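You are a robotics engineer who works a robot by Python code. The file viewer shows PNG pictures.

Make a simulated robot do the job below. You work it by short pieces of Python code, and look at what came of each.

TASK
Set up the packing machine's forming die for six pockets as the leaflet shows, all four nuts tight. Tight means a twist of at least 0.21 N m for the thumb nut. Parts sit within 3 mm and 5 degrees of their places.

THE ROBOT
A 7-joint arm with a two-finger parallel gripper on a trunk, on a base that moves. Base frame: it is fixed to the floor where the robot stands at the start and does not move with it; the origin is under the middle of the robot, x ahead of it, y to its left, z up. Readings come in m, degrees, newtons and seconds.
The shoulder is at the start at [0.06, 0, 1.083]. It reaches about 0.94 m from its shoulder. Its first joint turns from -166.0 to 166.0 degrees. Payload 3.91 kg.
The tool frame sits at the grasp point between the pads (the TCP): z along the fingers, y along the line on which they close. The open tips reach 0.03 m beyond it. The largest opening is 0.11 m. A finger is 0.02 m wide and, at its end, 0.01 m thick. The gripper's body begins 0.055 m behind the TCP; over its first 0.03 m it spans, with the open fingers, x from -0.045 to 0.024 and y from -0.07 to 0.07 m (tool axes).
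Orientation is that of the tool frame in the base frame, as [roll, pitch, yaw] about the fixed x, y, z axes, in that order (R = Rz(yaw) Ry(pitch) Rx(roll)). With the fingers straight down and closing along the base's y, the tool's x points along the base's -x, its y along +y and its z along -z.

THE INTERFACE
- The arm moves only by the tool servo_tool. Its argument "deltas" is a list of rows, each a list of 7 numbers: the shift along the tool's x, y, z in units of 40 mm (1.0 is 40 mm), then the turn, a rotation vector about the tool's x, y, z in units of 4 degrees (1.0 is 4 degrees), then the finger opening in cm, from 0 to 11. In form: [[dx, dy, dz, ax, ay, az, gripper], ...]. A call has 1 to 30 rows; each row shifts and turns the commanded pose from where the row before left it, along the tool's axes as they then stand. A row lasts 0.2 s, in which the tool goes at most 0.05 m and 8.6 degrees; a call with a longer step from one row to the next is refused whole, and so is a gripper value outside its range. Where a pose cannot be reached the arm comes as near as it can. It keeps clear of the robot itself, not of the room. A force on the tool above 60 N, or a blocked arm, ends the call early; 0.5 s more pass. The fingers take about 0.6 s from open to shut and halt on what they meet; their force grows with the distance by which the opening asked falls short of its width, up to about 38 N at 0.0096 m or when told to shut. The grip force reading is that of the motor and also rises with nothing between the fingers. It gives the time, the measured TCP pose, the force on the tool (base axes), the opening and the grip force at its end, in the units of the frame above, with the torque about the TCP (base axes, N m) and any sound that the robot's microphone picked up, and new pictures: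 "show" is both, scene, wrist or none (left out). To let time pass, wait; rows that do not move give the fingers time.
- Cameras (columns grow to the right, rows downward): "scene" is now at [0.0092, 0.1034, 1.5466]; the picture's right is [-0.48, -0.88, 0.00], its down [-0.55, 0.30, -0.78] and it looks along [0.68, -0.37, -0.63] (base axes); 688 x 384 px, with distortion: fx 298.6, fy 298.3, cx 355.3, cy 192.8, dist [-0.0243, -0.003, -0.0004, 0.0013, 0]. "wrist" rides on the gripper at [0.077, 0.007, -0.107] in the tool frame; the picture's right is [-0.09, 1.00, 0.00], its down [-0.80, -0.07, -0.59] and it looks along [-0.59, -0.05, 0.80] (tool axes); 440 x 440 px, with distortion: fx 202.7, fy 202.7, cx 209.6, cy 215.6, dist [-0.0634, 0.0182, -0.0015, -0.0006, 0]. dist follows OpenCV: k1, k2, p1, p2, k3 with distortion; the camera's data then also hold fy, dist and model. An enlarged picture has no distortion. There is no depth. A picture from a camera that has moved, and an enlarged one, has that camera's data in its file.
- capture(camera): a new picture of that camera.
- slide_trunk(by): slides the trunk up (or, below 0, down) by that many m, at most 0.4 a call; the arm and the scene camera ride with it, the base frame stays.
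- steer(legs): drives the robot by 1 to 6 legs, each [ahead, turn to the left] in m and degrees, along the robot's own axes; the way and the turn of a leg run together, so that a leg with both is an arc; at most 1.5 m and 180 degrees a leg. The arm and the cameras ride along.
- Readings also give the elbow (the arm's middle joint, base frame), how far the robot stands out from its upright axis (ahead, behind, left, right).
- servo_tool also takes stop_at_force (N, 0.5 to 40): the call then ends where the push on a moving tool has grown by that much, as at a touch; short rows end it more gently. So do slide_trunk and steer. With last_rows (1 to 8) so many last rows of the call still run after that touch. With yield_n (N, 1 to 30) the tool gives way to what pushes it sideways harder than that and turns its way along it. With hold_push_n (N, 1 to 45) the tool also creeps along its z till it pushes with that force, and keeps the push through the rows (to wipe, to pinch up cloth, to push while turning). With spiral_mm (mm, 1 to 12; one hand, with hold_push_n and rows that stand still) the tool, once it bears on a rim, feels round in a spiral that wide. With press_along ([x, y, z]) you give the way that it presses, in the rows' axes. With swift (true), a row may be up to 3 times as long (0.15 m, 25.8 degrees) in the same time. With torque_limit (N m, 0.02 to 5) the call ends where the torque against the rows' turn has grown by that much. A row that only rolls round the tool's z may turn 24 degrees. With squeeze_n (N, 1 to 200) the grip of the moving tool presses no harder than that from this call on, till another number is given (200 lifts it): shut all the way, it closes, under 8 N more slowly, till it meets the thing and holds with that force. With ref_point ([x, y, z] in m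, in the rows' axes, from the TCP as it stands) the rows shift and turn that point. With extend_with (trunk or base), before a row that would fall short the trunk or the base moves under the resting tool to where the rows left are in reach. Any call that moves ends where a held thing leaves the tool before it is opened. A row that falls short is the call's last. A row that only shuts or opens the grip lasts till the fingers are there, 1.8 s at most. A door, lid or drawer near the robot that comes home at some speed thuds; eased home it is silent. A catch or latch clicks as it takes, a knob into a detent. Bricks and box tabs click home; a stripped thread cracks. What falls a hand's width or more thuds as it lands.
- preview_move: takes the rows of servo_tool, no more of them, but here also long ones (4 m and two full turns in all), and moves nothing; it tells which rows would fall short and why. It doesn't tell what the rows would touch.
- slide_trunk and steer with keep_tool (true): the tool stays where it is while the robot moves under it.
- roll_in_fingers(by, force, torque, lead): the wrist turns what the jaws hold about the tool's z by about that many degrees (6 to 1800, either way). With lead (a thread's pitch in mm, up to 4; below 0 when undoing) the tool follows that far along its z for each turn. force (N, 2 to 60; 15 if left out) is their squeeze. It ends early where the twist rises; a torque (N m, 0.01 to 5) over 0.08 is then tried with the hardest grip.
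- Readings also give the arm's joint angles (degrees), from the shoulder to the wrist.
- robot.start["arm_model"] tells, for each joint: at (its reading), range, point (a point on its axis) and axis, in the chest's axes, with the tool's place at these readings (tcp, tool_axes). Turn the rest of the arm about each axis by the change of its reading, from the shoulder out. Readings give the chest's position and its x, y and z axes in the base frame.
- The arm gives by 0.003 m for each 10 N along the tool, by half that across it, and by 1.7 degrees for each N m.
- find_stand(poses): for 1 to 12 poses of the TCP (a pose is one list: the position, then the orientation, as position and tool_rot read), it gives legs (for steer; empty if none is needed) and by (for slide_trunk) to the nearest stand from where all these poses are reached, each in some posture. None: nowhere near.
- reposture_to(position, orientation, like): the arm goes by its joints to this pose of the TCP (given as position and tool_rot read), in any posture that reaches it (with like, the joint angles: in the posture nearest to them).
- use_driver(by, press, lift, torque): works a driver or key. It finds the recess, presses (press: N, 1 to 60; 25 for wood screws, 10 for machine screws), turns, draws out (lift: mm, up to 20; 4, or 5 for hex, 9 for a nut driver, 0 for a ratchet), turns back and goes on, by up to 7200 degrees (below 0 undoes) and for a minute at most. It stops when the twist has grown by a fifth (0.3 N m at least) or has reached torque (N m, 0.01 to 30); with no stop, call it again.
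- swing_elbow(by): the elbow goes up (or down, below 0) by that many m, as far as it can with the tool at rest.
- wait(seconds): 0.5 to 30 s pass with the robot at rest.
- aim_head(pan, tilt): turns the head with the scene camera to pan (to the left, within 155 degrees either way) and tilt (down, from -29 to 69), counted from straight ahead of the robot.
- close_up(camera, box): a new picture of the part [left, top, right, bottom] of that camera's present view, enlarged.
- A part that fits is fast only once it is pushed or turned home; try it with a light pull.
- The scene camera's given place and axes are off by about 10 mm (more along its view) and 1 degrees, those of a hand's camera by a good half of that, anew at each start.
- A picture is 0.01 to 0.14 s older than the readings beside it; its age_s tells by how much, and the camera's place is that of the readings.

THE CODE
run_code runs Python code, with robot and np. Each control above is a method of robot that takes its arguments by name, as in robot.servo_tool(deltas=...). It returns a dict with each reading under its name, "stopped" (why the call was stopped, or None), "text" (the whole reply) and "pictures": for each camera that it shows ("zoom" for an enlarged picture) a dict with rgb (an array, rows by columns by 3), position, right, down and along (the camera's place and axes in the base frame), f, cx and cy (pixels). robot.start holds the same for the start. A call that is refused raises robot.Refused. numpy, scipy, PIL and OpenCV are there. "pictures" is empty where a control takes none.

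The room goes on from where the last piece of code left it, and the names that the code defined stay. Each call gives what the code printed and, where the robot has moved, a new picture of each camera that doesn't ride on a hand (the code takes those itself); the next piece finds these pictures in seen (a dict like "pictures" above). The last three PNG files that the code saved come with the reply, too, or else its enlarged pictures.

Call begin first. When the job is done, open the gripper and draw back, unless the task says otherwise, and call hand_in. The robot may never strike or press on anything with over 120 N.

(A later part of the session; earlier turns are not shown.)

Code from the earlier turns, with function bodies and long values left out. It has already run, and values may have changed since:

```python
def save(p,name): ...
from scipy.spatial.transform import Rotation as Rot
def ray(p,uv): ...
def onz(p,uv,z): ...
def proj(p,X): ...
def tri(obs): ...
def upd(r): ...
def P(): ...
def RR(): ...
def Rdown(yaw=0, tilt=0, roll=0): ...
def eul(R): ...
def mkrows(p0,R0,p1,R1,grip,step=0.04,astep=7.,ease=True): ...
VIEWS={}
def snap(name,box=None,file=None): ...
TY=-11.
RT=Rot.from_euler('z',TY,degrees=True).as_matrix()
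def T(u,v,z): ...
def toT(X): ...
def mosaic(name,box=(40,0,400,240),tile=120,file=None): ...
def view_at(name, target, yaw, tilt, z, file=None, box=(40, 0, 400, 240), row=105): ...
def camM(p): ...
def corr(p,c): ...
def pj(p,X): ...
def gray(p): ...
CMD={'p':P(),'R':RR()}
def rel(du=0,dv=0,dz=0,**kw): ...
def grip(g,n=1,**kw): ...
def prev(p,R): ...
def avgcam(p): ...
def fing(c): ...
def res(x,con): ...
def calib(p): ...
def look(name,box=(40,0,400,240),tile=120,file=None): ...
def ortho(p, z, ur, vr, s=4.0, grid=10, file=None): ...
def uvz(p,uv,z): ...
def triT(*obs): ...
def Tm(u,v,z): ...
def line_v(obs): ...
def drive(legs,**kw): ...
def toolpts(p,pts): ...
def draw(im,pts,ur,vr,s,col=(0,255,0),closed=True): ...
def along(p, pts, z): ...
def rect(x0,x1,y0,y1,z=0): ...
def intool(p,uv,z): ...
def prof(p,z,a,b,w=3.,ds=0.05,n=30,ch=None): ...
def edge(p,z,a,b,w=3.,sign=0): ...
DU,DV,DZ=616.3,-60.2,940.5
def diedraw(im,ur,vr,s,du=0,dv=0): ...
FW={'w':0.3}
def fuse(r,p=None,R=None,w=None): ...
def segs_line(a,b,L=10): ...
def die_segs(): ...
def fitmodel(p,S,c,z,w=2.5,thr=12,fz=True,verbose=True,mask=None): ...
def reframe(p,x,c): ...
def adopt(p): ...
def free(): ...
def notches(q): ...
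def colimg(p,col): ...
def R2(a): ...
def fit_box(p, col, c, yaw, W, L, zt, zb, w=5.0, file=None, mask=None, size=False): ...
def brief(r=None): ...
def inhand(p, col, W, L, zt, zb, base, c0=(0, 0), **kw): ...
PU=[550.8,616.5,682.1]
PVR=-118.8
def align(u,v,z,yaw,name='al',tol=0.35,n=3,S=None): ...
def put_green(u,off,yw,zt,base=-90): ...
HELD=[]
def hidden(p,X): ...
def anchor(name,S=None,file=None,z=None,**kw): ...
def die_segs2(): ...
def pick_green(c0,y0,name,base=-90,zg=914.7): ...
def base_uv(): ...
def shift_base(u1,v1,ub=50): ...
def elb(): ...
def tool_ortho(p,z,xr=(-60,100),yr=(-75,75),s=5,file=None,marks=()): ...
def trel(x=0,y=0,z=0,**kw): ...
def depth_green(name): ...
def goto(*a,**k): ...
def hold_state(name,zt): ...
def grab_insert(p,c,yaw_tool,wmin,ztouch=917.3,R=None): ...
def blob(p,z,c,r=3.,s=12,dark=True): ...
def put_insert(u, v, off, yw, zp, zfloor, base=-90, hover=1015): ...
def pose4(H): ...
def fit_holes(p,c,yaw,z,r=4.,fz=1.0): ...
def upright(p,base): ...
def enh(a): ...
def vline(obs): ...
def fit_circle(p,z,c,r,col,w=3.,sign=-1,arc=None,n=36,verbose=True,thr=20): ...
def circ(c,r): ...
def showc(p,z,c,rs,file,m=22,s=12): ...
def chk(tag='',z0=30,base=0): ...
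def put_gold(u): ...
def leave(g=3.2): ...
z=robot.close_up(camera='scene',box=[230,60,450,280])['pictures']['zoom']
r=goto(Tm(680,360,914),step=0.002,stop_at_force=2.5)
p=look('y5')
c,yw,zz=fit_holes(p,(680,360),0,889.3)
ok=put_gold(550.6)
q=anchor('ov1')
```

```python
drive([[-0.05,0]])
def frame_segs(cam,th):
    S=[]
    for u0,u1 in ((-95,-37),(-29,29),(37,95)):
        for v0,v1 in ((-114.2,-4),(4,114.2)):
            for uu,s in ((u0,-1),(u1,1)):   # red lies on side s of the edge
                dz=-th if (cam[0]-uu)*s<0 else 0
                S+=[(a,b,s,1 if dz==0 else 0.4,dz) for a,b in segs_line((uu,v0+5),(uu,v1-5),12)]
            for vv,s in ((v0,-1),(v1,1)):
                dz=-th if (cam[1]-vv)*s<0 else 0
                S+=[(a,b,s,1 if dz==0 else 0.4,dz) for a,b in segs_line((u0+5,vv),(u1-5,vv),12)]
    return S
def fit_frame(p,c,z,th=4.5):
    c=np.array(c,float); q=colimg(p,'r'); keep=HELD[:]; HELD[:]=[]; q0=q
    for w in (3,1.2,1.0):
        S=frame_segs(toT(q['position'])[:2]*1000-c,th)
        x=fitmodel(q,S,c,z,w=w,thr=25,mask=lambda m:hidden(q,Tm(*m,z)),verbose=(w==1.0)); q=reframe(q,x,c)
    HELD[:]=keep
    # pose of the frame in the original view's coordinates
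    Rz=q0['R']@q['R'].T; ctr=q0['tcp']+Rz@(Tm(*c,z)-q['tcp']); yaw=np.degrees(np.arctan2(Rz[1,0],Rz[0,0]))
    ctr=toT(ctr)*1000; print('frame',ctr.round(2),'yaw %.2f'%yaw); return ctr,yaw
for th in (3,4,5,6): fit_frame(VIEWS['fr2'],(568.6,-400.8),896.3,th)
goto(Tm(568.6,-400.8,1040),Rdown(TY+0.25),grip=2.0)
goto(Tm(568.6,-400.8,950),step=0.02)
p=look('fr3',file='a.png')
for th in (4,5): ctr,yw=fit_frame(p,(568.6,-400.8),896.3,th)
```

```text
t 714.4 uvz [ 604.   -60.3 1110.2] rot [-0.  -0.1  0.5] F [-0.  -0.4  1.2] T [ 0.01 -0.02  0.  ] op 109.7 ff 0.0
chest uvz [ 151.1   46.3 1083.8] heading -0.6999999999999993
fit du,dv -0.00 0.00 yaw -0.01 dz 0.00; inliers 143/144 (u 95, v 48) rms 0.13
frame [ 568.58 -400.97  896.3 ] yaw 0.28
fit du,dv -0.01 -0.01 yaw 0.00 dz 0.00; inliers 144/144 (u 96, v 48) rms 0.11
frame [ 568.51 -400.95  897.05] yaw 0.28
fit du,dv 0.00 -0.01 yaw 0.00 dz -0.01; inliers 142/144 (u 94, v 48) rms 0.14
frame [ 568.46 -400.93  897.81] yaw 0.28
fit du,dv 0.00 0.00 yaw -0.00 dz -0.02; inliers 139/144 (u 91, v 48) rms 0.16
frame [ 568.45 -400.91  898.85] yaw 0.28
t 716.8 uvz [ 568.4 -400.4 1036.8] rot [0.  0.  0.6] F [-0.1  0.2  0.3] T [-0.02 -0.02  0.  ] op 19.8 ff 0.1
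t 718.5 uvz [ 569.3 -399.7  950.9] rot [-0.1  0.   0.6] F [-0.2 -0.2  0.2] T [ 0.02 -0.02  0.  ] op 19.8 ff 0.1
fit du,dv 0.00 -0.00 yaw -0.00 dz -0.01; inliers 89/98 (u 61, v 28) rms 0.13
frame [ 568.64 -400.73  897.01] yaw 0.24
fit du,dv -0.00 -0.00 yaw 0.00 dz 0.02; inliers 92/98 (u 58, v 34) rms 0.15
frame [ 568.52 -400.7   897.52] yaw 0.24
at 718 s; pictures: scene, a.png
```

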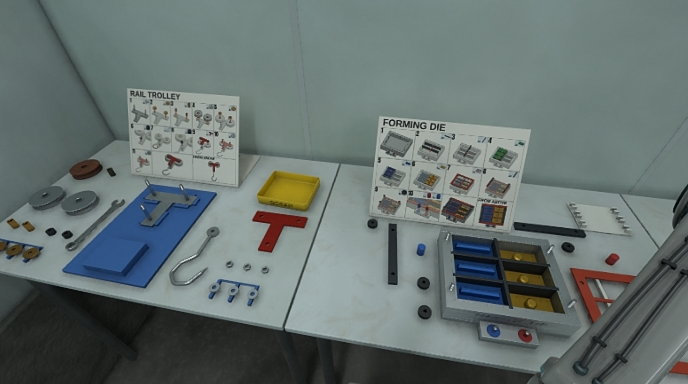

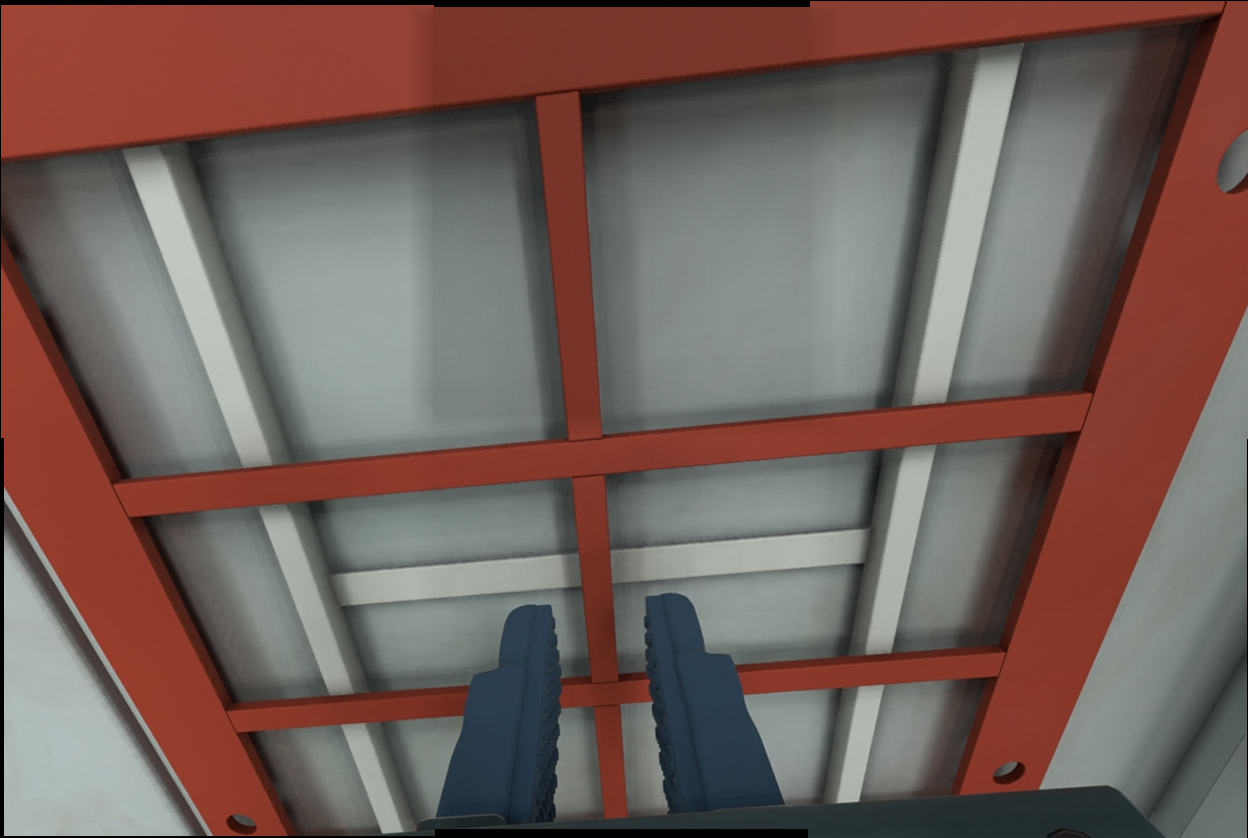

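```python
ctr,yw=fit_frame(p,(568.6,-400.8),896.8,4); adopt(p)
goto(Tm(*ctr[:2],930),Rdown(TY+yw),step=0.008,quiet=True)
r=goto(Tm(*ctr[:2],913.5),step=0.002,stop_at_force=3)
if r['stopped']: rel(dz=0.001,step=0.001)
grip(0,3); free(); zp=P()[2]*1000-897
def chkf(tag):
    p=look('chk'); print(tag,end=' '); return fit_frame(upright(p,0),(0,0),1000-zp,4)
chkf('gripped')
r=rel(dz=0.008,step=0.002,hold=4)
chkf('lifted')
upd(robot.aim_head(pan=-25,tilt=55))
save(VIEWS['chk'],'a.png')
```

```text
fit du,dv -0.00 -0.00 yaw -0.00 dz 0.01; inliers 88/98 (u 61, v 27) rms 0.12
frame [ 568.64 -400.73  897.  ] yaw 0.24
t 722.0 uvz [ 567.8 -400.6  913.2] rot [ 0.   0.  -0.1] F [-0.6 -0.3  0. ] T [ 0.04  0.01 -0.05] op 19.8 ff 0.1
t 723.0 uvz [ 567.8 -400.7  913.2] rot [ 0.   0.  -0.1] F [ 0.1 -0.6  0.3] T [-0.03  0.    0.07] op 7.5 ff 38.1 mean force: [0.09, -0.13, 0.21]
gripped fit du,dv -0.01 0.00 yaw 0.00 dz 0.01; inliers 50/57 (u 34, v 16) rms 0.12
frame [  0.68  -0.09 983.23] yaw 0.22
t 725.1 uvz [ 569.3 -400.2  922.2] rot [ 0.  -0.1 -0.1] F [-0.1  1.2  3.2] T [-0.04 -0.04  0.03] op 7.5 ff 37.9 mean force: [-0.08, 0.4, 2.15]
lifted fit du,dv 0.13 0.02 yaw 0.00 dz -0.48; inliers 61/61 (u 42, v 19) rms 0.17
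frame [  0.64  -0.09 973.98] yaw -0.08
at 727 s; pictures: scene, a.png
```

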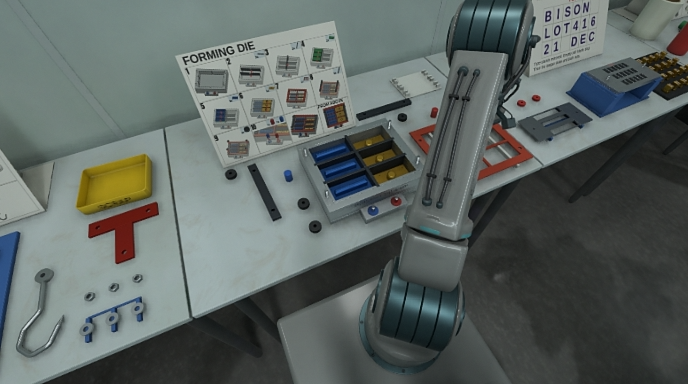

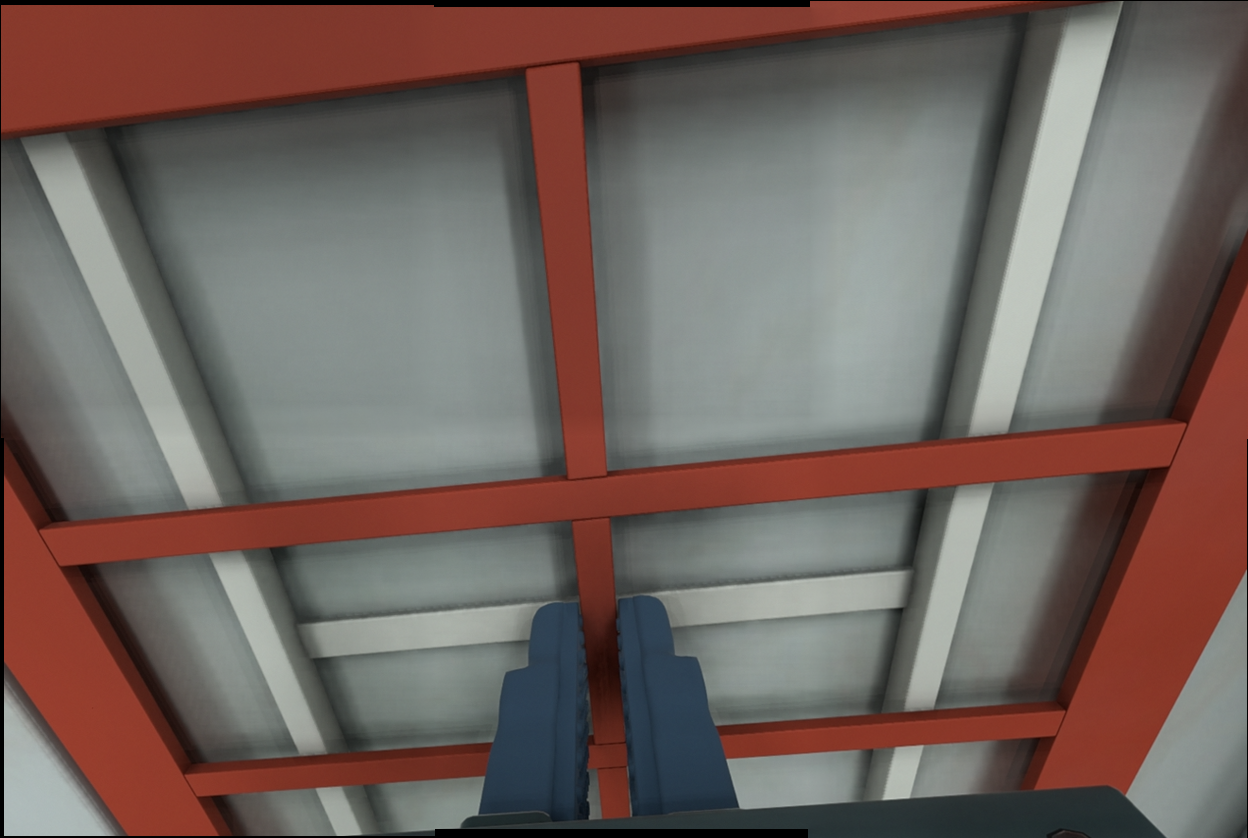

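```python
zp=26
r=upd(robot.wait(seconds=2)); brief()
chkf('now')
FW['w']=0
for d in (-1,-1,-1):
    r=rel(dz=d/1000,step=0.001,hold=4)
chkf('down')
```

```text
t 728.5 uvz [ 569.3 -400.3  922.2] rot [ 0.  -0.1 -0.1] F [-1.3  0.7  3. ] T [-0.03 -0.01  0.02] op 7.5 ff 38.0 mean force: [-0.33, 0.77, 2.51]
now fit du,dv -0.00 -0.00 yaw -0.00 dz 0.00; inliers 61/61 (u 42, v 19) rms 0.17
frame [  0.68  -0.08 973.86] yaw -0.08
t 730.0 uvz [ 569.3 -400.3  922.2] rot [ 0.  -0.1 -0.1] F [-0.2  0.4  4.5] T [0.01 0.05 0.01] op 7.5 ff 37.9 mean force: [-0.14, 0.35, 4.83]
t 731.5 uvz [ 569.3 -400.3  922.2] rot [ 0.  -0.1 -0.1] F [-0.8  0.4  6.6] T [ 0.04  0.02 -0.03] op 7.5 ff 37.7 mean force: [-0.08, 0.74, 6.71]
t 733.0 uvz [ 569.3 -400.3  922.2] rot [ 0.  -0.1 -0.1] F [-0.   1.1  8.4] T [0.05 0.04 0.  ] op 7.5 ff 38.3 mean force: [-0.46, 0.65, 8.53]
down fit du,dv -0.00 0.01 yaw -0.00 dz -0.01; inliers 61/61 (u 42, v 19) rms 0.17
frame [  0.68  -0.07 973.86] yaw -0.08
at 733 s; pictures: scene, 1274_zoom.png, 1275_zoom.png, 1276_zoom.png
```

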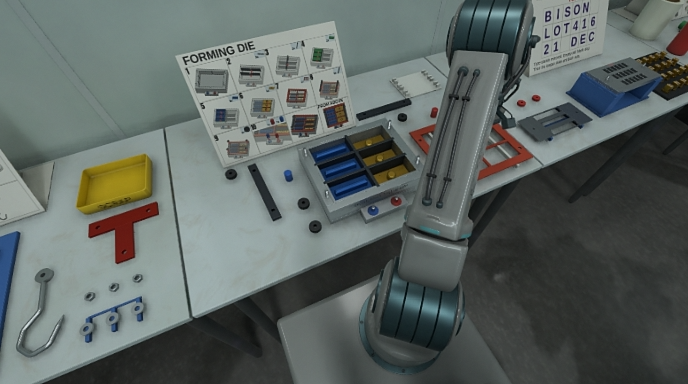

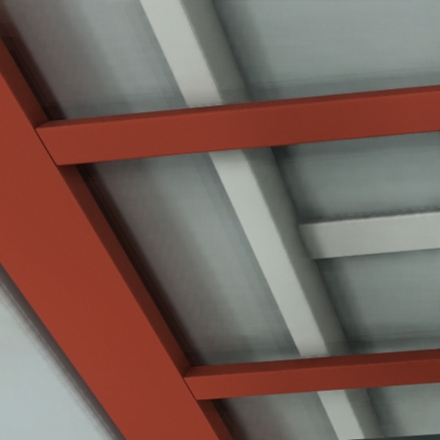

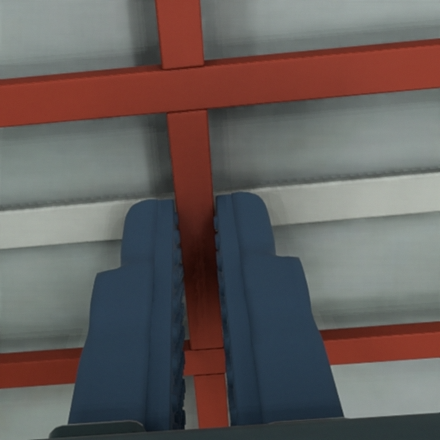

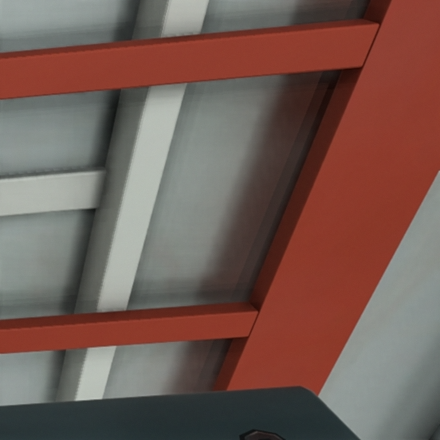

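```python
rel(dz=0.004,step=0.002,quiet=True)
grip(2.0,3); free()
rel(dz=0.02,step=0.01,quiet=True)
p=look('fr3'); ctr,yw=fit_frame(p,(568.6,-400.8),896.8,4); adopt(p)
goto(Tm(*ctr[:2],925),Rdown(TY+yw),step=0.008,quiet=True)
r=goto(Tm(*ctr[:2],910),step=0.002,stop_at_force=3)
if r['stopped']: rel(dz=0.001,step=0.001)
grip(0,3); free(); zp=P()[2]*1000-897
r=upd(robot.wait(seconds=1.5))
chkf('gripped')
r=rel(dz=0.003,step=0.001,hold=4)
chkf('lifted 3')
r=rel(dz=0.005,step=0.002,hold=4)
cf,yf=chkf('lifted 8'); save(VIEWS['chk'],'a.png')
```

```text
t 734.9 uvz [ 569.3 -400.3  922.2] rot [ 0.  -0.1 -0.1] F [0.4 0.4 0. ] T [ 0.02 -0.06  0.02] op 19.6 ff 0.1 mean force: [-0.02, -0.15, -0.12]
fit du,dv 0.00 0.00 yaw 0.00 dz -0.00; inliers 85/93 (u 62, v 23) rms 0.10
frame [ 569.1  -400.09  897.13] yaw -0.12
t 739.6 uvz [ 568.8 -400.6  913.5] rot [ 0.  -0.1 -0.1] F [-0.3  0.5  0.6] T [-0.04  0.    0.02] op 19.6 ff 0.0 stopped in row 9: the force on the tool changed by as much as was asked; the commanded pose now lies on the row's line, as far along as the tool got
t 740.2 uvz [ 569.  -401.4  915.3] rot [ 0.  -0.1 -0.1] F [-0.3  0.3 -0.8] T [0.02 0.01 0.  ] op 19.6 ff 0.0
t 741.2 uvz [ 569.1 -400.9  915.3] rot [ 0.  -0.1 -0.1] F [-0.4  0.  -0.4] T [-0.02 -0.02  0.04] op 7.6 ff 37.6 mean force: [-0.65, -0.26, 0.08]
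gripped fit du,dv 0.00 -0.00 yaw -0.01 dz -0.01; inliers 50/57 (u 32, v 18) rms 0.09
frame [  0.39  -0.11 982.44] yaw -0.09
t 744.6 uvz [ 568.9 -400.6  914.4] rot [ 0.  -0.1 -0.1] F [ 0.  -1.1 -3. ] T [-0.01  0.03  0.  ] op 7.6 ff 38.2 mean force: [-0.17, 0.11, -3.08]
lifted 3 fit du,dv -0.00 0.00 yaw 0.00 dz 0.00; inliers 50/57 (u 32, v 18) rms 0.09
frame [  0.38  -0.1  982.46] yaw -0.09
t 746.3 uvz [ 569.4 -400.9  921.2] rot [ 0.   0.  -0.1] F [ 1.   0.6 -4.2] T [0.02 0.01 0.01] op 7.6 ff 37.6 mean force: [-0.05, -0.1, -3.08]
lifted 8 fit du,dv 0.00 0.00 yaw 0.00 dz 0.01; inliers 57/57 (u 39, v 18) rms 0.11
frame [  0.22  -0.1  982.92] yaw -0.09
at 746 s; pictures: scene, a.png
```

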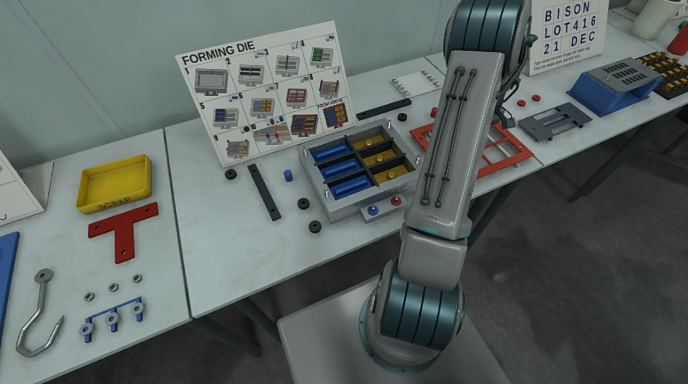

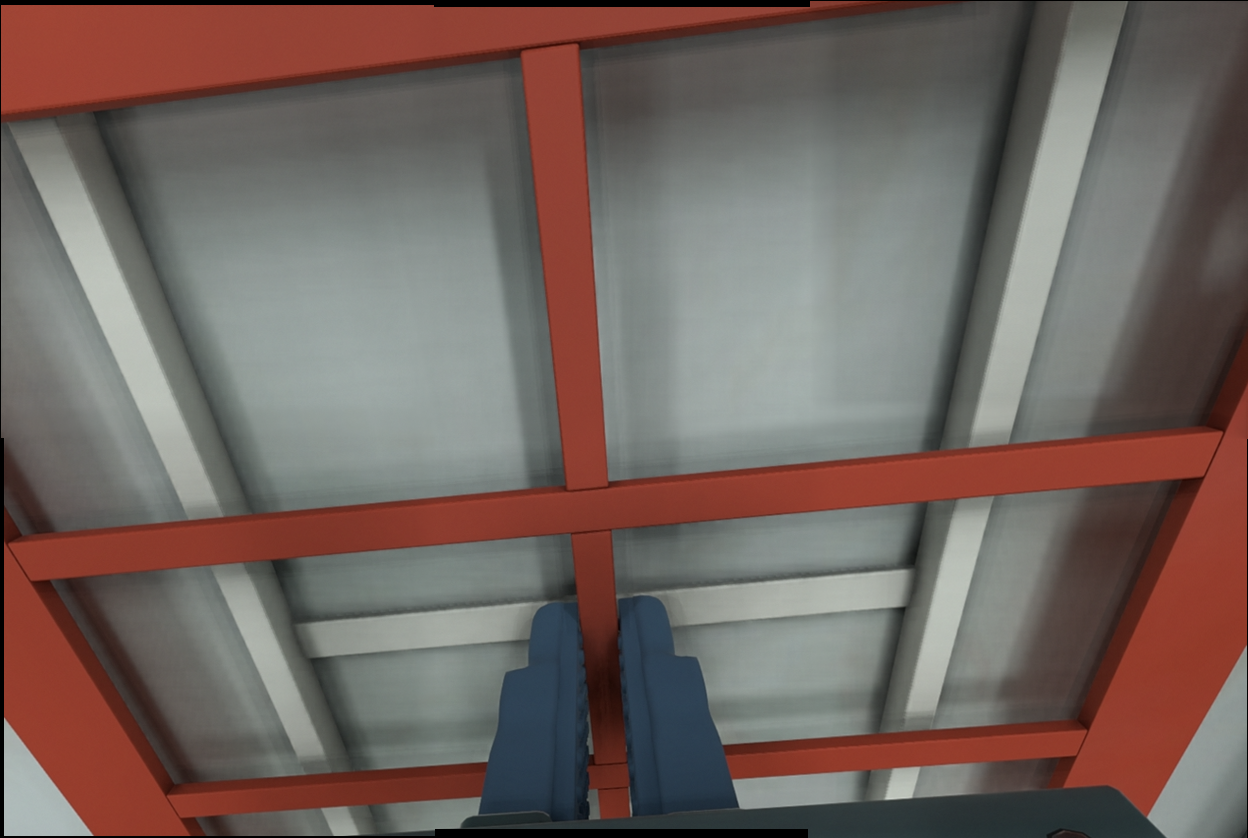

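```python
zp=17.2
goto(Tm(569,-400,1005),step=0.01); chkf('up')
goto(Tm(616,-60.1,1005),Rdown(TY+0.28),step=0.012)
cf,yf=chkf('over')
HELD[:]=[(a,b,-141,141,zp,zp+4) for a,b in ((-119,-95),(-37,-29),(29,37),(95,119))]+[(-119,119,a,b,zp,zp+4) for a,b in ((-141,-114),(-4,4),(114,141))]
uu,vv,yy=DU-cf[0],DV-cf[1],-yf
goto(Tm(uu,vv,993),step=0.006)
q=align(uu,vv,993,yy,tol=0.3,n=4); save(q,'a.png')
z=robot.close_up(camera='scene',box=[280,100,460,240])['pictures']['zoom']; save(z,'b.png')
```

```text
t 748.8 uvz [ 568.3 -399.4 1005.3] rot [ 0.   0.  -0.1] F [-0.3 -0.8 -2.9] T [-0.02 -0.01  0.  ] op 7.6 ff 38.4
up fit du,dv 0.00 -0.00 yaw -0.00 dz -0.00; inliers 57/57 (u 39, v 18) rms 0.10
frame [  0.13  -0.1  983.01] yaw -0.11
t 755.2 uvz [ 616.6  -61.4 1005.3] rot [0.2 0.4 0.1] F [ 0.1  0.3 -3.4] T [-0.03 -0.03  0.  ] op 7.6 ff 37.8
over fit du,dv -0.00 0.00 yaw -0.00 dz 0.00; inliers 57/57 (u 39, v 18) rms 0.11
frame [  0.14  -0.1  983.23] yaw -0.10
t 756.3 uvz [616.5 -58.  992. ] rot [ 0.2  0.4 -0. ] F [-0.3  0.6 -3.4] T [ 0.   -0.02 -0.01] op 7.6 ff 38.2
tool in die frame [617.14 -59.37 993.  ] [ 0.1   0.34 -0.28] shift [ 0.5 -0.4  0.5] fit du,dv 0.01 -0.00 yaw -0.00 dz 0.00; inliers 38/38 (u 20, v 18) rms 0.08
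tool in die frame [615.5  -60.19 993.06] [-0.04 -0.11  0.3 ] shift [-0.4 -0.1  0. ] fit du,dv -0.00 0.01 yaw 0.00 dz 0.01; inliers 39/39 (u 21, v 18) rms 0.08
tool in die frame [616.34 -60.48 993.14] [-0.11 -0.13  0.24] shift [0.  0.1 0.4] fit du,dv -0.00 -0.00 yaw -0.01 dz 0.00; inliers 39/39 (u 21, v 18) rms 0.08
tool in die frame [616.31 -59.77 992.8 ] [-0.08 -0.13  0.2 ] shift [ 0.3 -0.  -0.3] fit du,dv 0.02 0.00 yaw 0.00 dz 0.00; inliers 39/39 (u 21, v 18) rms 0.08
at 758 s; pictures: scene, a.png, b.png
```

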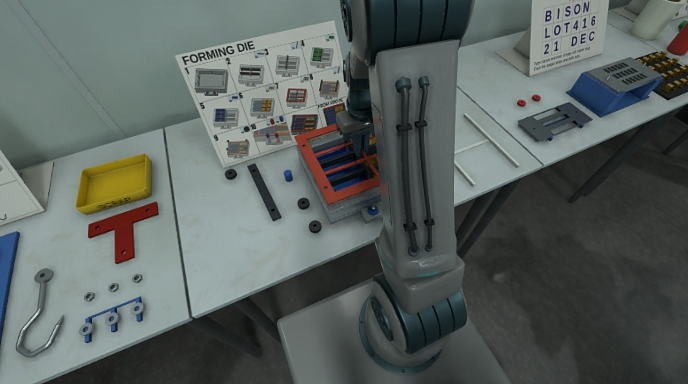

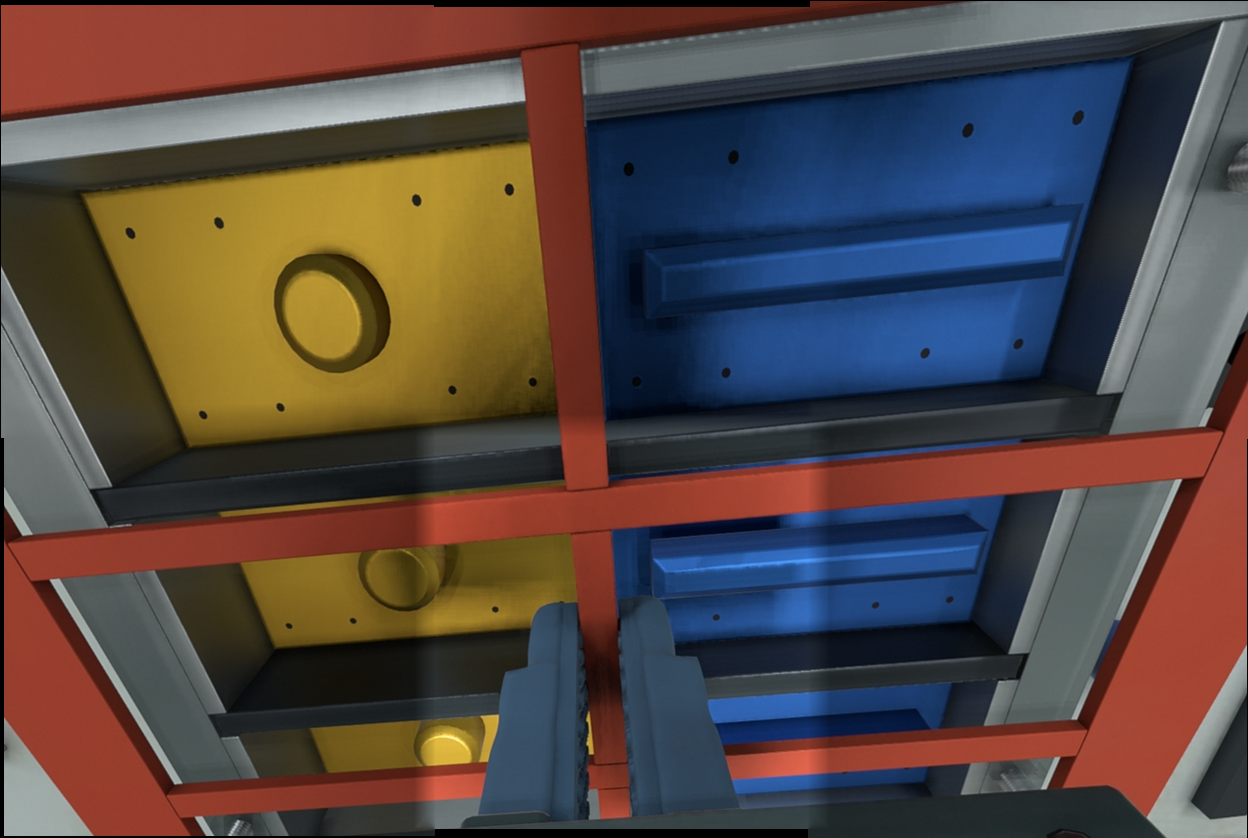

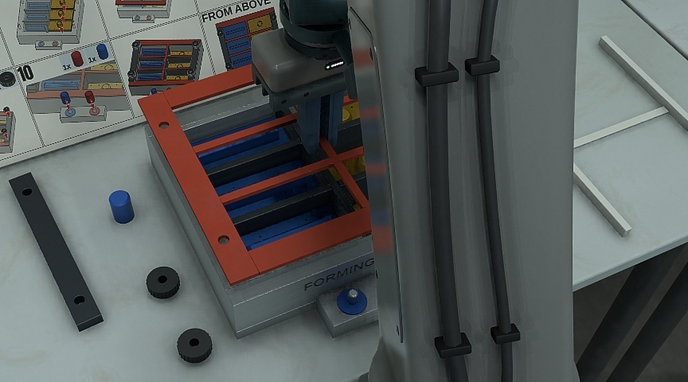

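```python
r=rel(dz=-0.009,step=0.0015,stop_at_force=3,hold=3)
chkf('down9'); save(VIEWS['chk'],'a.png')
z=robot.close_up(camera='scene',box=[280,100,460,240])['pictures']['zoom']; save(z,'b.png')
```

```text
t 760.4 uvz [616.2 -59.7 984.4] rot [-0.1 -0.2  0.5] F [-0.  -0.4 -2.7] T [ 0.    0.   -0.01] op 7.6 ff 38.2 mean force: [0.22, -0.26, -3.17]
down9 fit du,dv 0.00 0.00 yaw 0.01 dz 0.00; inliers 57/57 (u 39, v 18) rms 0.16
frame [  0.16  -0.08 983.16] yaw -0.08
at 760 s; pictures: scene, a.png, b.png
```

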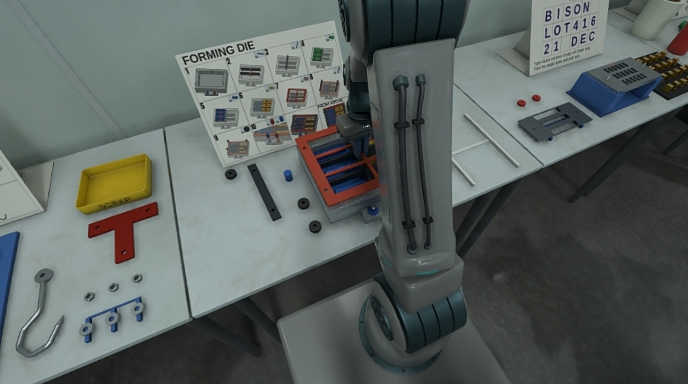

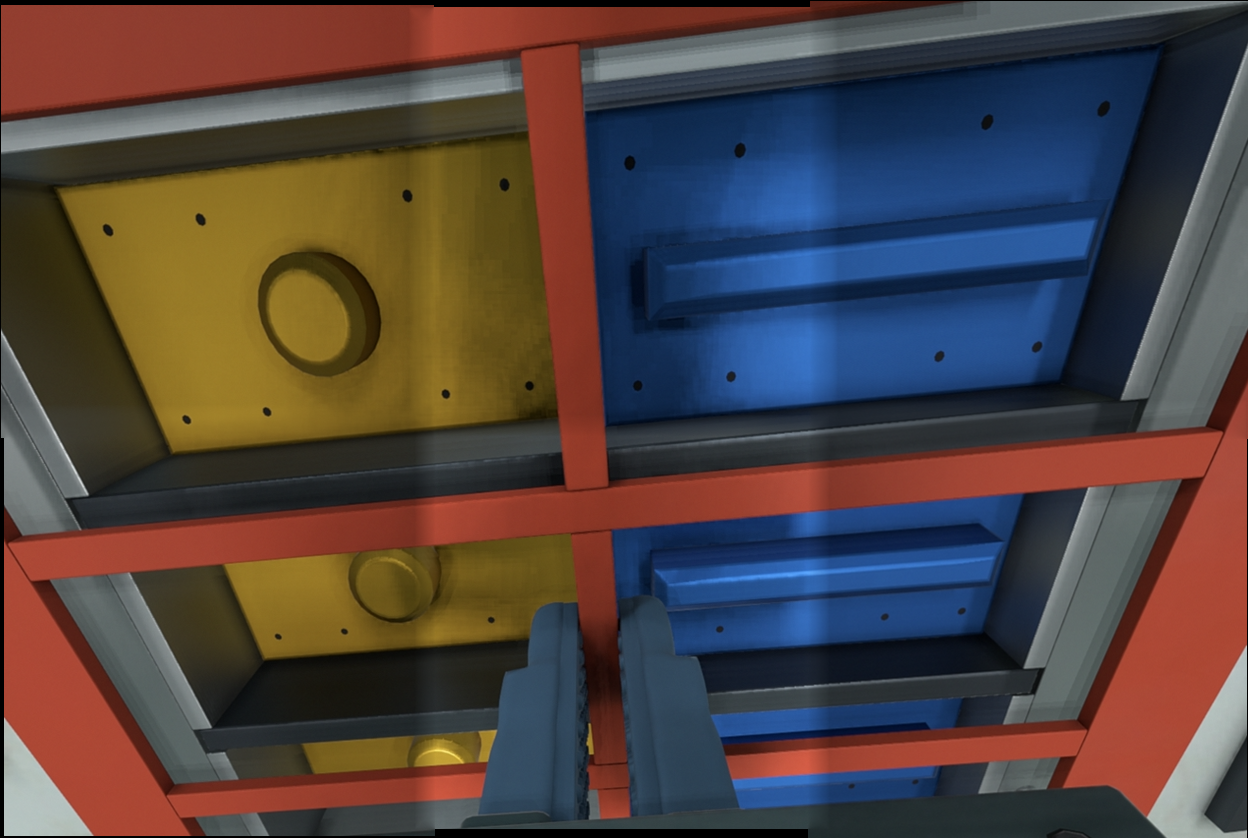

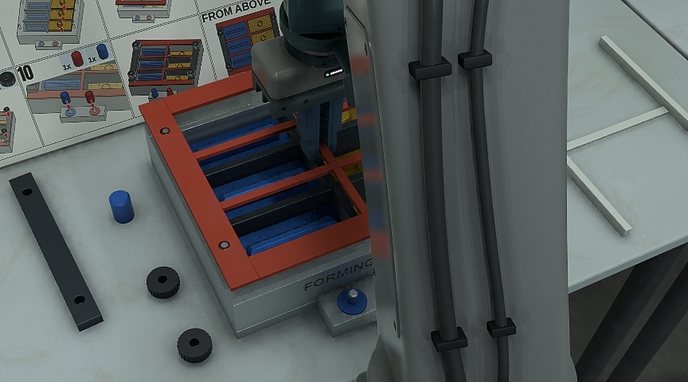

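```python
r=rel(dz=-0.026,step=0.002,stop_at_force=4)
chkf('down'); print('frame bottom',P()[2]*1000-zp-4)
assert P()[2]<0.972
grip(1.2,3); free(); HELD[:]=[]
rel(dz=0.03,step=0.006,stop_at_force=4)
goto(Tm(655,-60,1110),Rdown(TY),grip=11)
p=look('ov2',file='a.png'); fit_frame(p,(DU,DV),944.7,4)
```

```text
t 763.1 uvz [616.4 -60.3 968.2] rot [-0.1 -0.2  0.5] F [ 0.1 -0.7 -2.7] T [ 0.03 -0.01 -0.03] op 7.6 ff 37.9 stopped in row 11: the force on the tool changed by as much as was asked; the commanded pose now lies on the row's line, as far along as the tool got
down fit du,dv -0.01 0.00 yaw 0.00 dz -0.01; inliers 55/57 (u 37, v 18) rms 0.19
frame [  0.17  -0.05 983.12] yaw -0.07
frame bottom 946.9999999999999
t 764.0 uvz [616.9 -59.7 969. ] rot [-0.1 -0.2  0.5] F [ 1.  -0.1  0.2] T [ 0.03 -0.03 -0.01] op 11.5 ff 0.1 mean force: [-0.01, 0.2, -0.61]
t 765.9 uvz [615.8 -60.5 998.5] rot [-0.1 -0.2  0.4] F [-0.4  0.2  0.4] T [-0.02  0.01 -0.01] op 11.5 ff 0.1
t 767.0 uvz [ 654.6  -59.4 1111.5] rot [ 0.1  0.3 -0. ] F [-0.7  0.6 -0.3] T [ 0.02 -0.03 -0.04] op 109.8 ff 0.1
fit du,dv 0.00 0.01 yaw 0.00 dz -0.00; inliers 102/125 (u 73, v 29) rms 0.17
frame [616.97 -59.91 945.36] yaw -0.11
at 767 s; pictures: scene, a.png
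```

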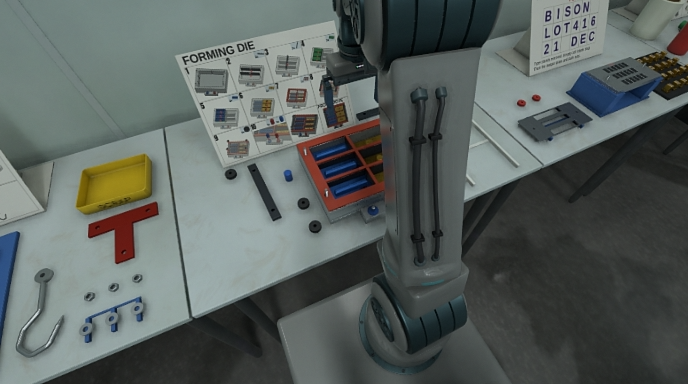

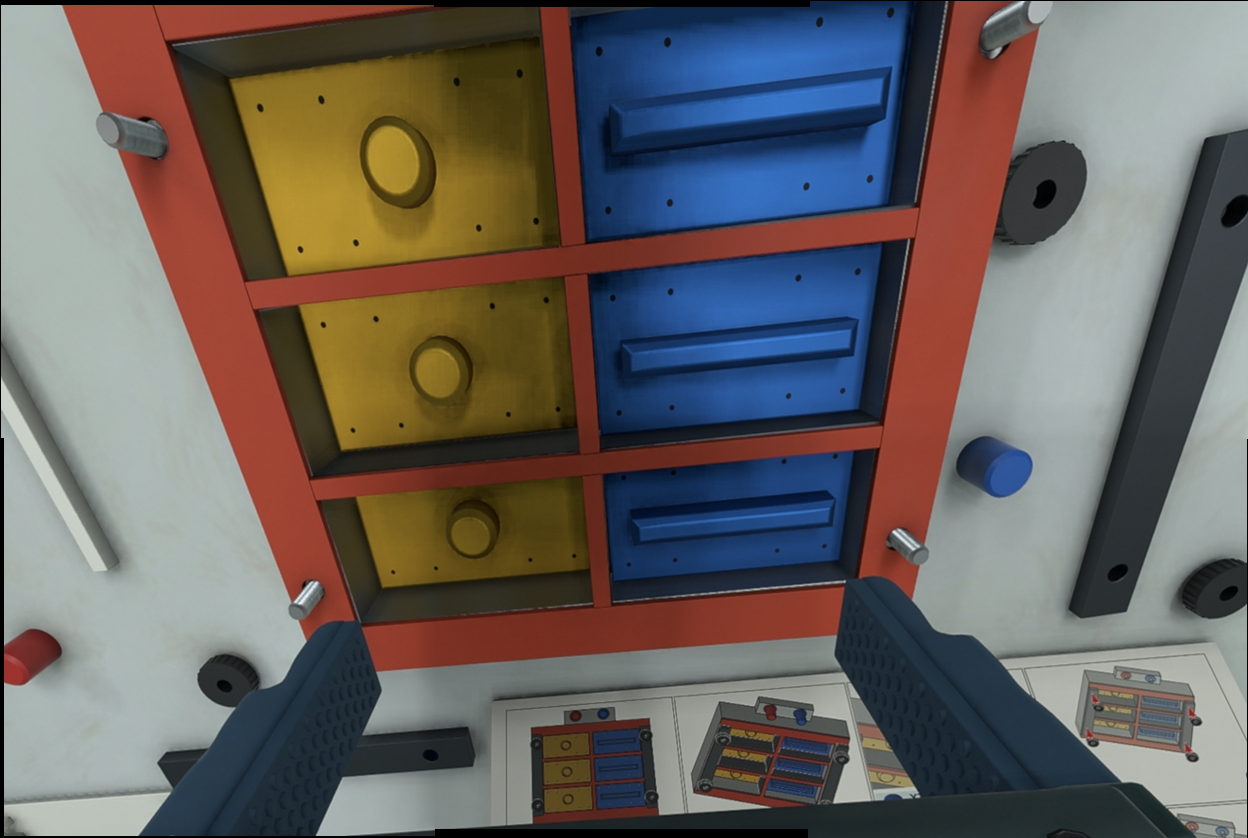

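```python
def frame_segs2(cam,th=4.):
    S=frame_segs(cam,th)
    for s in (1,-1):
        dz=-th if cam[0]*s>119 else 0
        S+=[(a,b,-s,1 if dz==0 else 0.4,dz) for a,b in segs_line((s*119,-135),(s*119,135),12)]
        dz=-th if cam[1]*s>140.3 else 0
        S+=[(a,b,-s,1 if dz==0 else 0.4,dz) for a,b in segs_line((-115,s*140.3),(115,s*140.3),12)]
    return S
FZ=944.7
def anchorF(name,p=None,file=None,mask2=None):
    # frame coordinates: the frame's middle is at (DU,DV), square
    p=look(name) if p is None else p; c=np.array([DU,DV]); q=dict(p); rgb=p['rgb']
    a=rgb.astype(np.float32); m=(a[...,0]-1.45*a[...,1])/(a.sum(2)+30)*600
    q['rgb']=np.repeat(np.clip(m+20,0,110)[...,None],3,2)
    for w in (3,1.2,1.0):
        S=frame_segs2(toT(q['position'])[:2]*1000-c)
        x=fitmodel(q,S,c,FZ,w=w,thr=25,mask=lambda m:hidden(q,Tm(*m,FZ)) or (mask2 is not None and mask2(m)),verbose=(w==1.0)); q=reframe(q,x,c)
    q['rgb']=rgb; VIEWS[name]=q
    CMD['p'],CMD['R']=q['tcp'].copy(),q['R'].copy(); FW['w']=0.
    e=Rot.from_matrix(RT.T@q['R']@np.diag([-1.,1,-1])).as_euler('xyz',degrees=True)
    print('   tool',(toT(q['tcp'])*1000).round(2),e.round(2),'shift',(toT(q['tcp']-p['tcp'])*1000).round(1))
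    if file: save(q,file)
    return q
q=anchorF('ov2',p)
print([float(edge(colimg(q,'r'),FZ,(u,DV+s*140.3),(u+20,DV+s*140.3),2,-s)[0]) for s in (1,-1) for u in (580,640)],[float(edge(colimg(q,'r'),FZ,(DU+119,v),(DU+119,v+20),2,-1)[0]) for v in (-140,-60,0)])
STUD={'FL':(541.3,67.7),'BL':(691.3,67.7),'FR':(541.3,-188.1),'BR':(691.3,-188.1)}
views=[]
for k,(u,v) in STUD.items():
    goto(Tm(u+77,v,1040),Rdown(TY),grip=11,quiet=True)
    q=anchorF('st'+k); views.append(showc(q,967.5,(u,v),[3,4],None,m=9,s=20))
save(np.hstack(views),'a.png'); free()
```

```text
fit du,dv 0.00 -0.00 yaw -0.01 dz -0.00; inliers 138/168 (u 85, v 53) rms 0.19
   tool [ 653.83  -59.61 1111.33] [0.06 0.17 0.14] shift [-0.7 -0.2  0.2]
[0.25, -0.2, -0.1, -0.1] [0.2, 0.2, 0.2]
fit du,dv 0.01 -0.00 yaw -0.01 dz -0.03; inliers 84/92 (u 47, v 37) rms 0.18
   tool [ 619.05   67.97 1040.2 ] [ 0.02  0.15 -0.43] shift [-0.2  0.5  0.4]
fit du,dv -0.02 0.02 yaw -0.01 dz 0.01; inliers 46/46 (u 30, v 16) rms 0.17
   tool [ 769.21   67.67 1040.19] [-0.15  0.02  0.09] shift [-1.4 -0.7  2. ]
fit du,dv 0.01 -0.01 yaw -0.01 dz -0.01; inliers 85/88 (u 45, v 40) rms 0.18
   tool [ 617.89 -188.12 1037.57] [-0.08 -0.16  0.08] shift [-1.8 -0.9  0.8]
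fit du,dv -0.02 -0.02 yaw 0.01 dz -0.05; inliers 40/40 (u 24, v 16) rms 0.10
   tool [ 769.27 -189.94 1040.99] [0.4  0.25 0.13] shift [-0.3 -0.7  1.9]
at 774 s; pictures: scene, a.png
```

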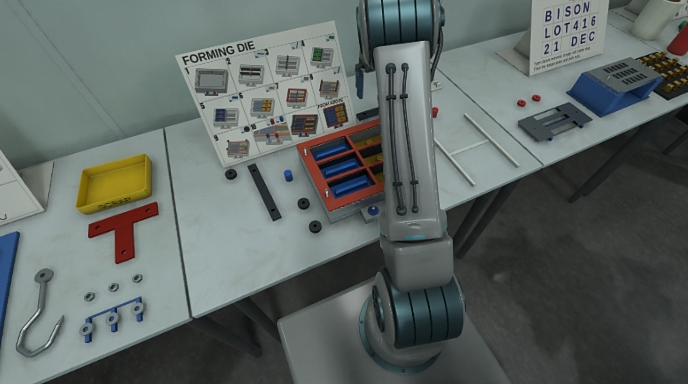

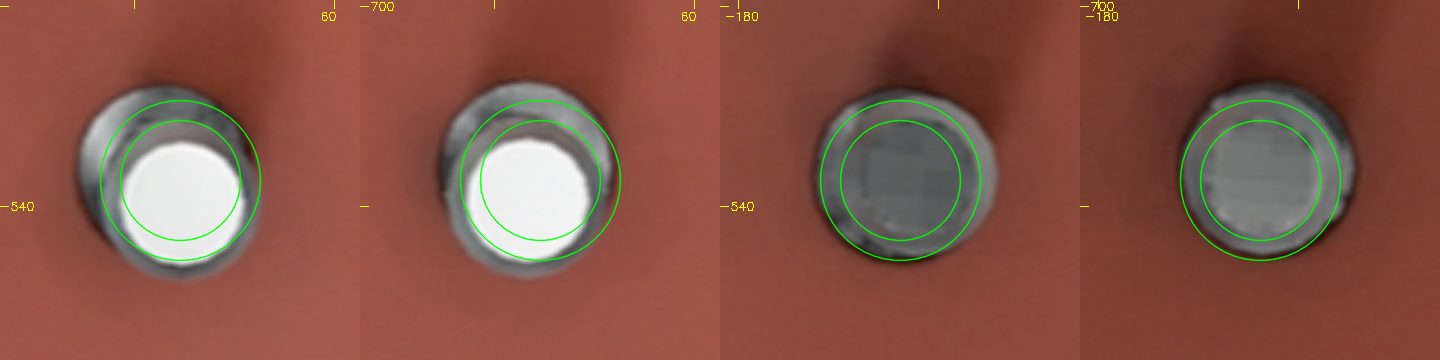

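```python
STUD={'FL':(540.2,67.6),'BL':(690.25,68.25),'FR':(541.3,-188.25),'BR':(691.45,-188.0)}
def pick_bar(c0,y0,name):
    # y0: direction of the bar's length from +u; the hand's yaw is the same
    free(); goto(Tm(*c0,965),Rdown(TY+y0),step=0.02,grip=3.6,hold=2)
    p=look(name); c,yw=fit_box(p,'k',c0,y0+90,23.6,200,891.7,882.3,file='a.png'); adopt(p)
    goto(Tm(*c,930),Rdown(TY+yw-90),step=0.01,quiet=True)
    r=goto(Tm(*c,905),step=0.002,stop_at_force=3); assert r['stopped'] and P()[2]<0.913
    rel(dz=0.0007,step=0.001,quiet=True)
    grip(0,3); free(); upd(robot.wait(seconds=1.5))
    a=chkb('gripped')
    rel(dz=0.003,step=0.001,hold=3,quiet=True); r=rel(dz=0.005,step=0.002,hold=4)
    return chkb('lifted')
def chkb(tag,zp=18.3):
    p=look('chk',box=(150,0,270,240),tile=120); q=upright(p,0); qq=colimg(q,'k'); z=1000-zp
    E=[[float(edge(qq,z,(u,s*11.8),(u+10,s*11.8),2,-s)[0])+s*11.8 for s in (1,-1)] for u in (-95,-65,-45,-28)]
    E=np.array(E); w=(E[:,0]-E[:,1]).mean(); m=E.mean(1); k=np.polyfit(np.array([-90,-60,-40,-23.]),m,1)
    keep=HELD[:]; HELD[:]=[]
    try: c,r_=fit_circle(q,z,(-75,0),4.75,None,w=2.5,sign=0,thr=3,verbose=False)
    except Exception: c,r_=np.array([-75.,0]),0
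    HELD[:]=keep
    print(tag,'width %.2f'%w,'mid %.2f yaw %.2f'%(k[1],np.degrees(k[0])),'hole',c.round(2),round(r_,2)); showc(q,z,c,[r_],'b.png',m=14,s=14)
    return c,np.degrees(k[0]),w
goto(Tm(700,100,1050),quiet=True)
res_=pick_bar((665.8,202.6),4.4,'bl1')
```

```text
t 778.0 uvz [667.1 205.4 963.1] rot [-0.   0.2  4.2] F [-0.7  0.4 -0.7] T [-0.   -0.03 -0.02] op 35.8 ff 0.0 mean force: [0.32, 0.11, -0.08]
box c [665.37 203.81] yaw 94.59 W,L 24.0 200.0 inl [28, 28, 3, 0] 59
t 782.6 uvz [666.3 203.3 909.9] rot [-0.1  0.   4.6] F [ 0.2 -0.3  0. ] T [0.01 0.   0.  ] op 35.8 ff 0.1 stopped in row 13: the force on the tool changed by as much as was asked; the commanded pose now lies on the row's line, as far along as the tool got
t 783.9 uvz [665.3 205.  909.7] rot [-0.1 -0.2  4.6] F [0.6 0.  1.1] T [-0.    0.16  0.03] op 23.3 ff 37.9 mean force: [0.22, -0.01, 0.26]
gripped width 24.08 mid -0.12 yaw -0.06 hole [-75.67  -0.02] 5.2
t 788.8 uvz [666.2 203.2 916.8] rot [-0.1 -0.1  4.6] F [ 0.1 -0.9 -1. ] T [ 0.03 -0.   -0.02] op 23.3 ff 37.7 mean force: [0.07, 0.09, -1.49]
lifted width 24.06 mid -0.14 yaw -0.08 hole [-75.68  -0.02] 5.2
at 789 s; pictures: scene, a.png, b.png
```

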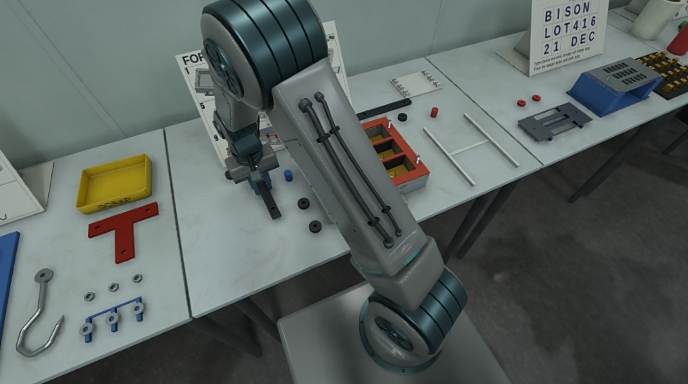

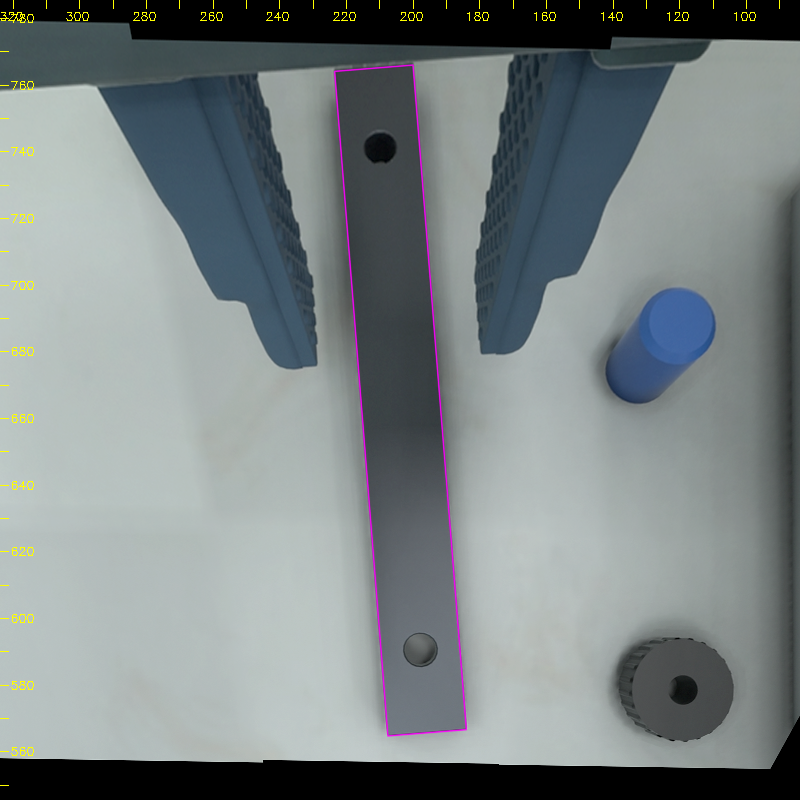

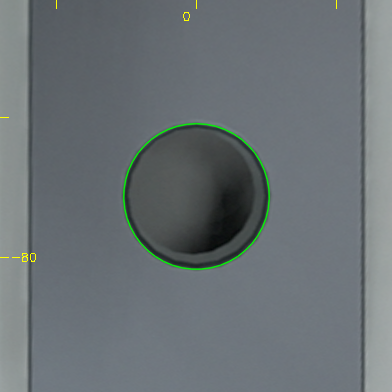

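```python
def hover_bar(res_,sF,sB):
    c,yb,w=res_; zp=18.3
    HELD[:]=[(-101,101,-12,12,zp,zp+10)]
    sF=np.array(STUD[sF]); sB=np.array(STUD[sB]); d=sB-sF; yaw=np.degrees(np.arctan2(d[1],d[0]))-yb
    t=sF-R2(yaw)@c
    free(); goto(Tm(*t,1008),Rdown(TY+yaw),step=0.015)
    goto(Tm(*t,999),step=0.005,quiet=True)
    for i in range(4):
        q=anchorF('al'); e=toT(q['tcp'])[:2]*1000-t
        ey=np.degrees(Rot.from_matrix(q['R']@Rdown(TY+yaw).T).as_rotvec()[2])
        if np.abs(e).max()<0.3 and abs(ey)<0.2: break
        if i<3: goto(Tm(*t,999),Rdown(TY+yaw),step=0.004,quiet=True)
    print('err',e.round(2),round(ey,2))
    im=showc(q,967.5,sF,[3,4],None,m=12,s=16)
    ur=(sF[0]-12,sF[0]+12); vr=(sF[1]-12,sF[1]+12)
    draw(im,along(q,[(-a,b,0) for a,b in circ(c,4.6)],967.5),ur,vr,16,(255,255,0)); save(im,'a.png'); save(q,'b.png')
    return q
goto(Tm(660,200,1008),step=0.012,quiet=True)
res_=chkb('up')
q=hover_bar(res_,'FL','BL')
```

```text
up width 24.03 mid -0.10 yaw -0.06 hole [-75.41   0.25] 4.45
t 793.8 uvz [ 614.8   67.4 1007.6] rot [-0.  -0.2  0.6] F [ 0.7 -0.2 -1.5] T [ 0.   -0.01  0.  ] op 23.3 ff 37.7
fit du,dv 0.00 0.03 yaw -0.00 dz 0.01; inliers 45/49 (u 35, v 10) rms 0.17
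   tool [ 615.12   67.45 1000.49] [-0.06 -0.06  0.72] shift [-0.  -0.3  0.7]
fit du,dv 0.00 -0.02 yaw 0.00 dz -0.03; inliers 43/48 (u 33, v 10) rms 0.16
   tool [615.04  67.62 998.64] [-0.09 -0.06  0.18] shift [ 0.2 -0.7  0.2]
fit du,dv 0.01 -0.00 yaw 0.01 dz 0.01; inliers 45/48 (u 34, v 11) rms 0.18
   tool [615.84  67.52 998.93] [-0.11 -0.02  0.19] shift [-0.4 -0.2  0.6]
err [ 0.23 -0.24] -0.13
at 796 s; pictures: scene, a.png, b.png
```

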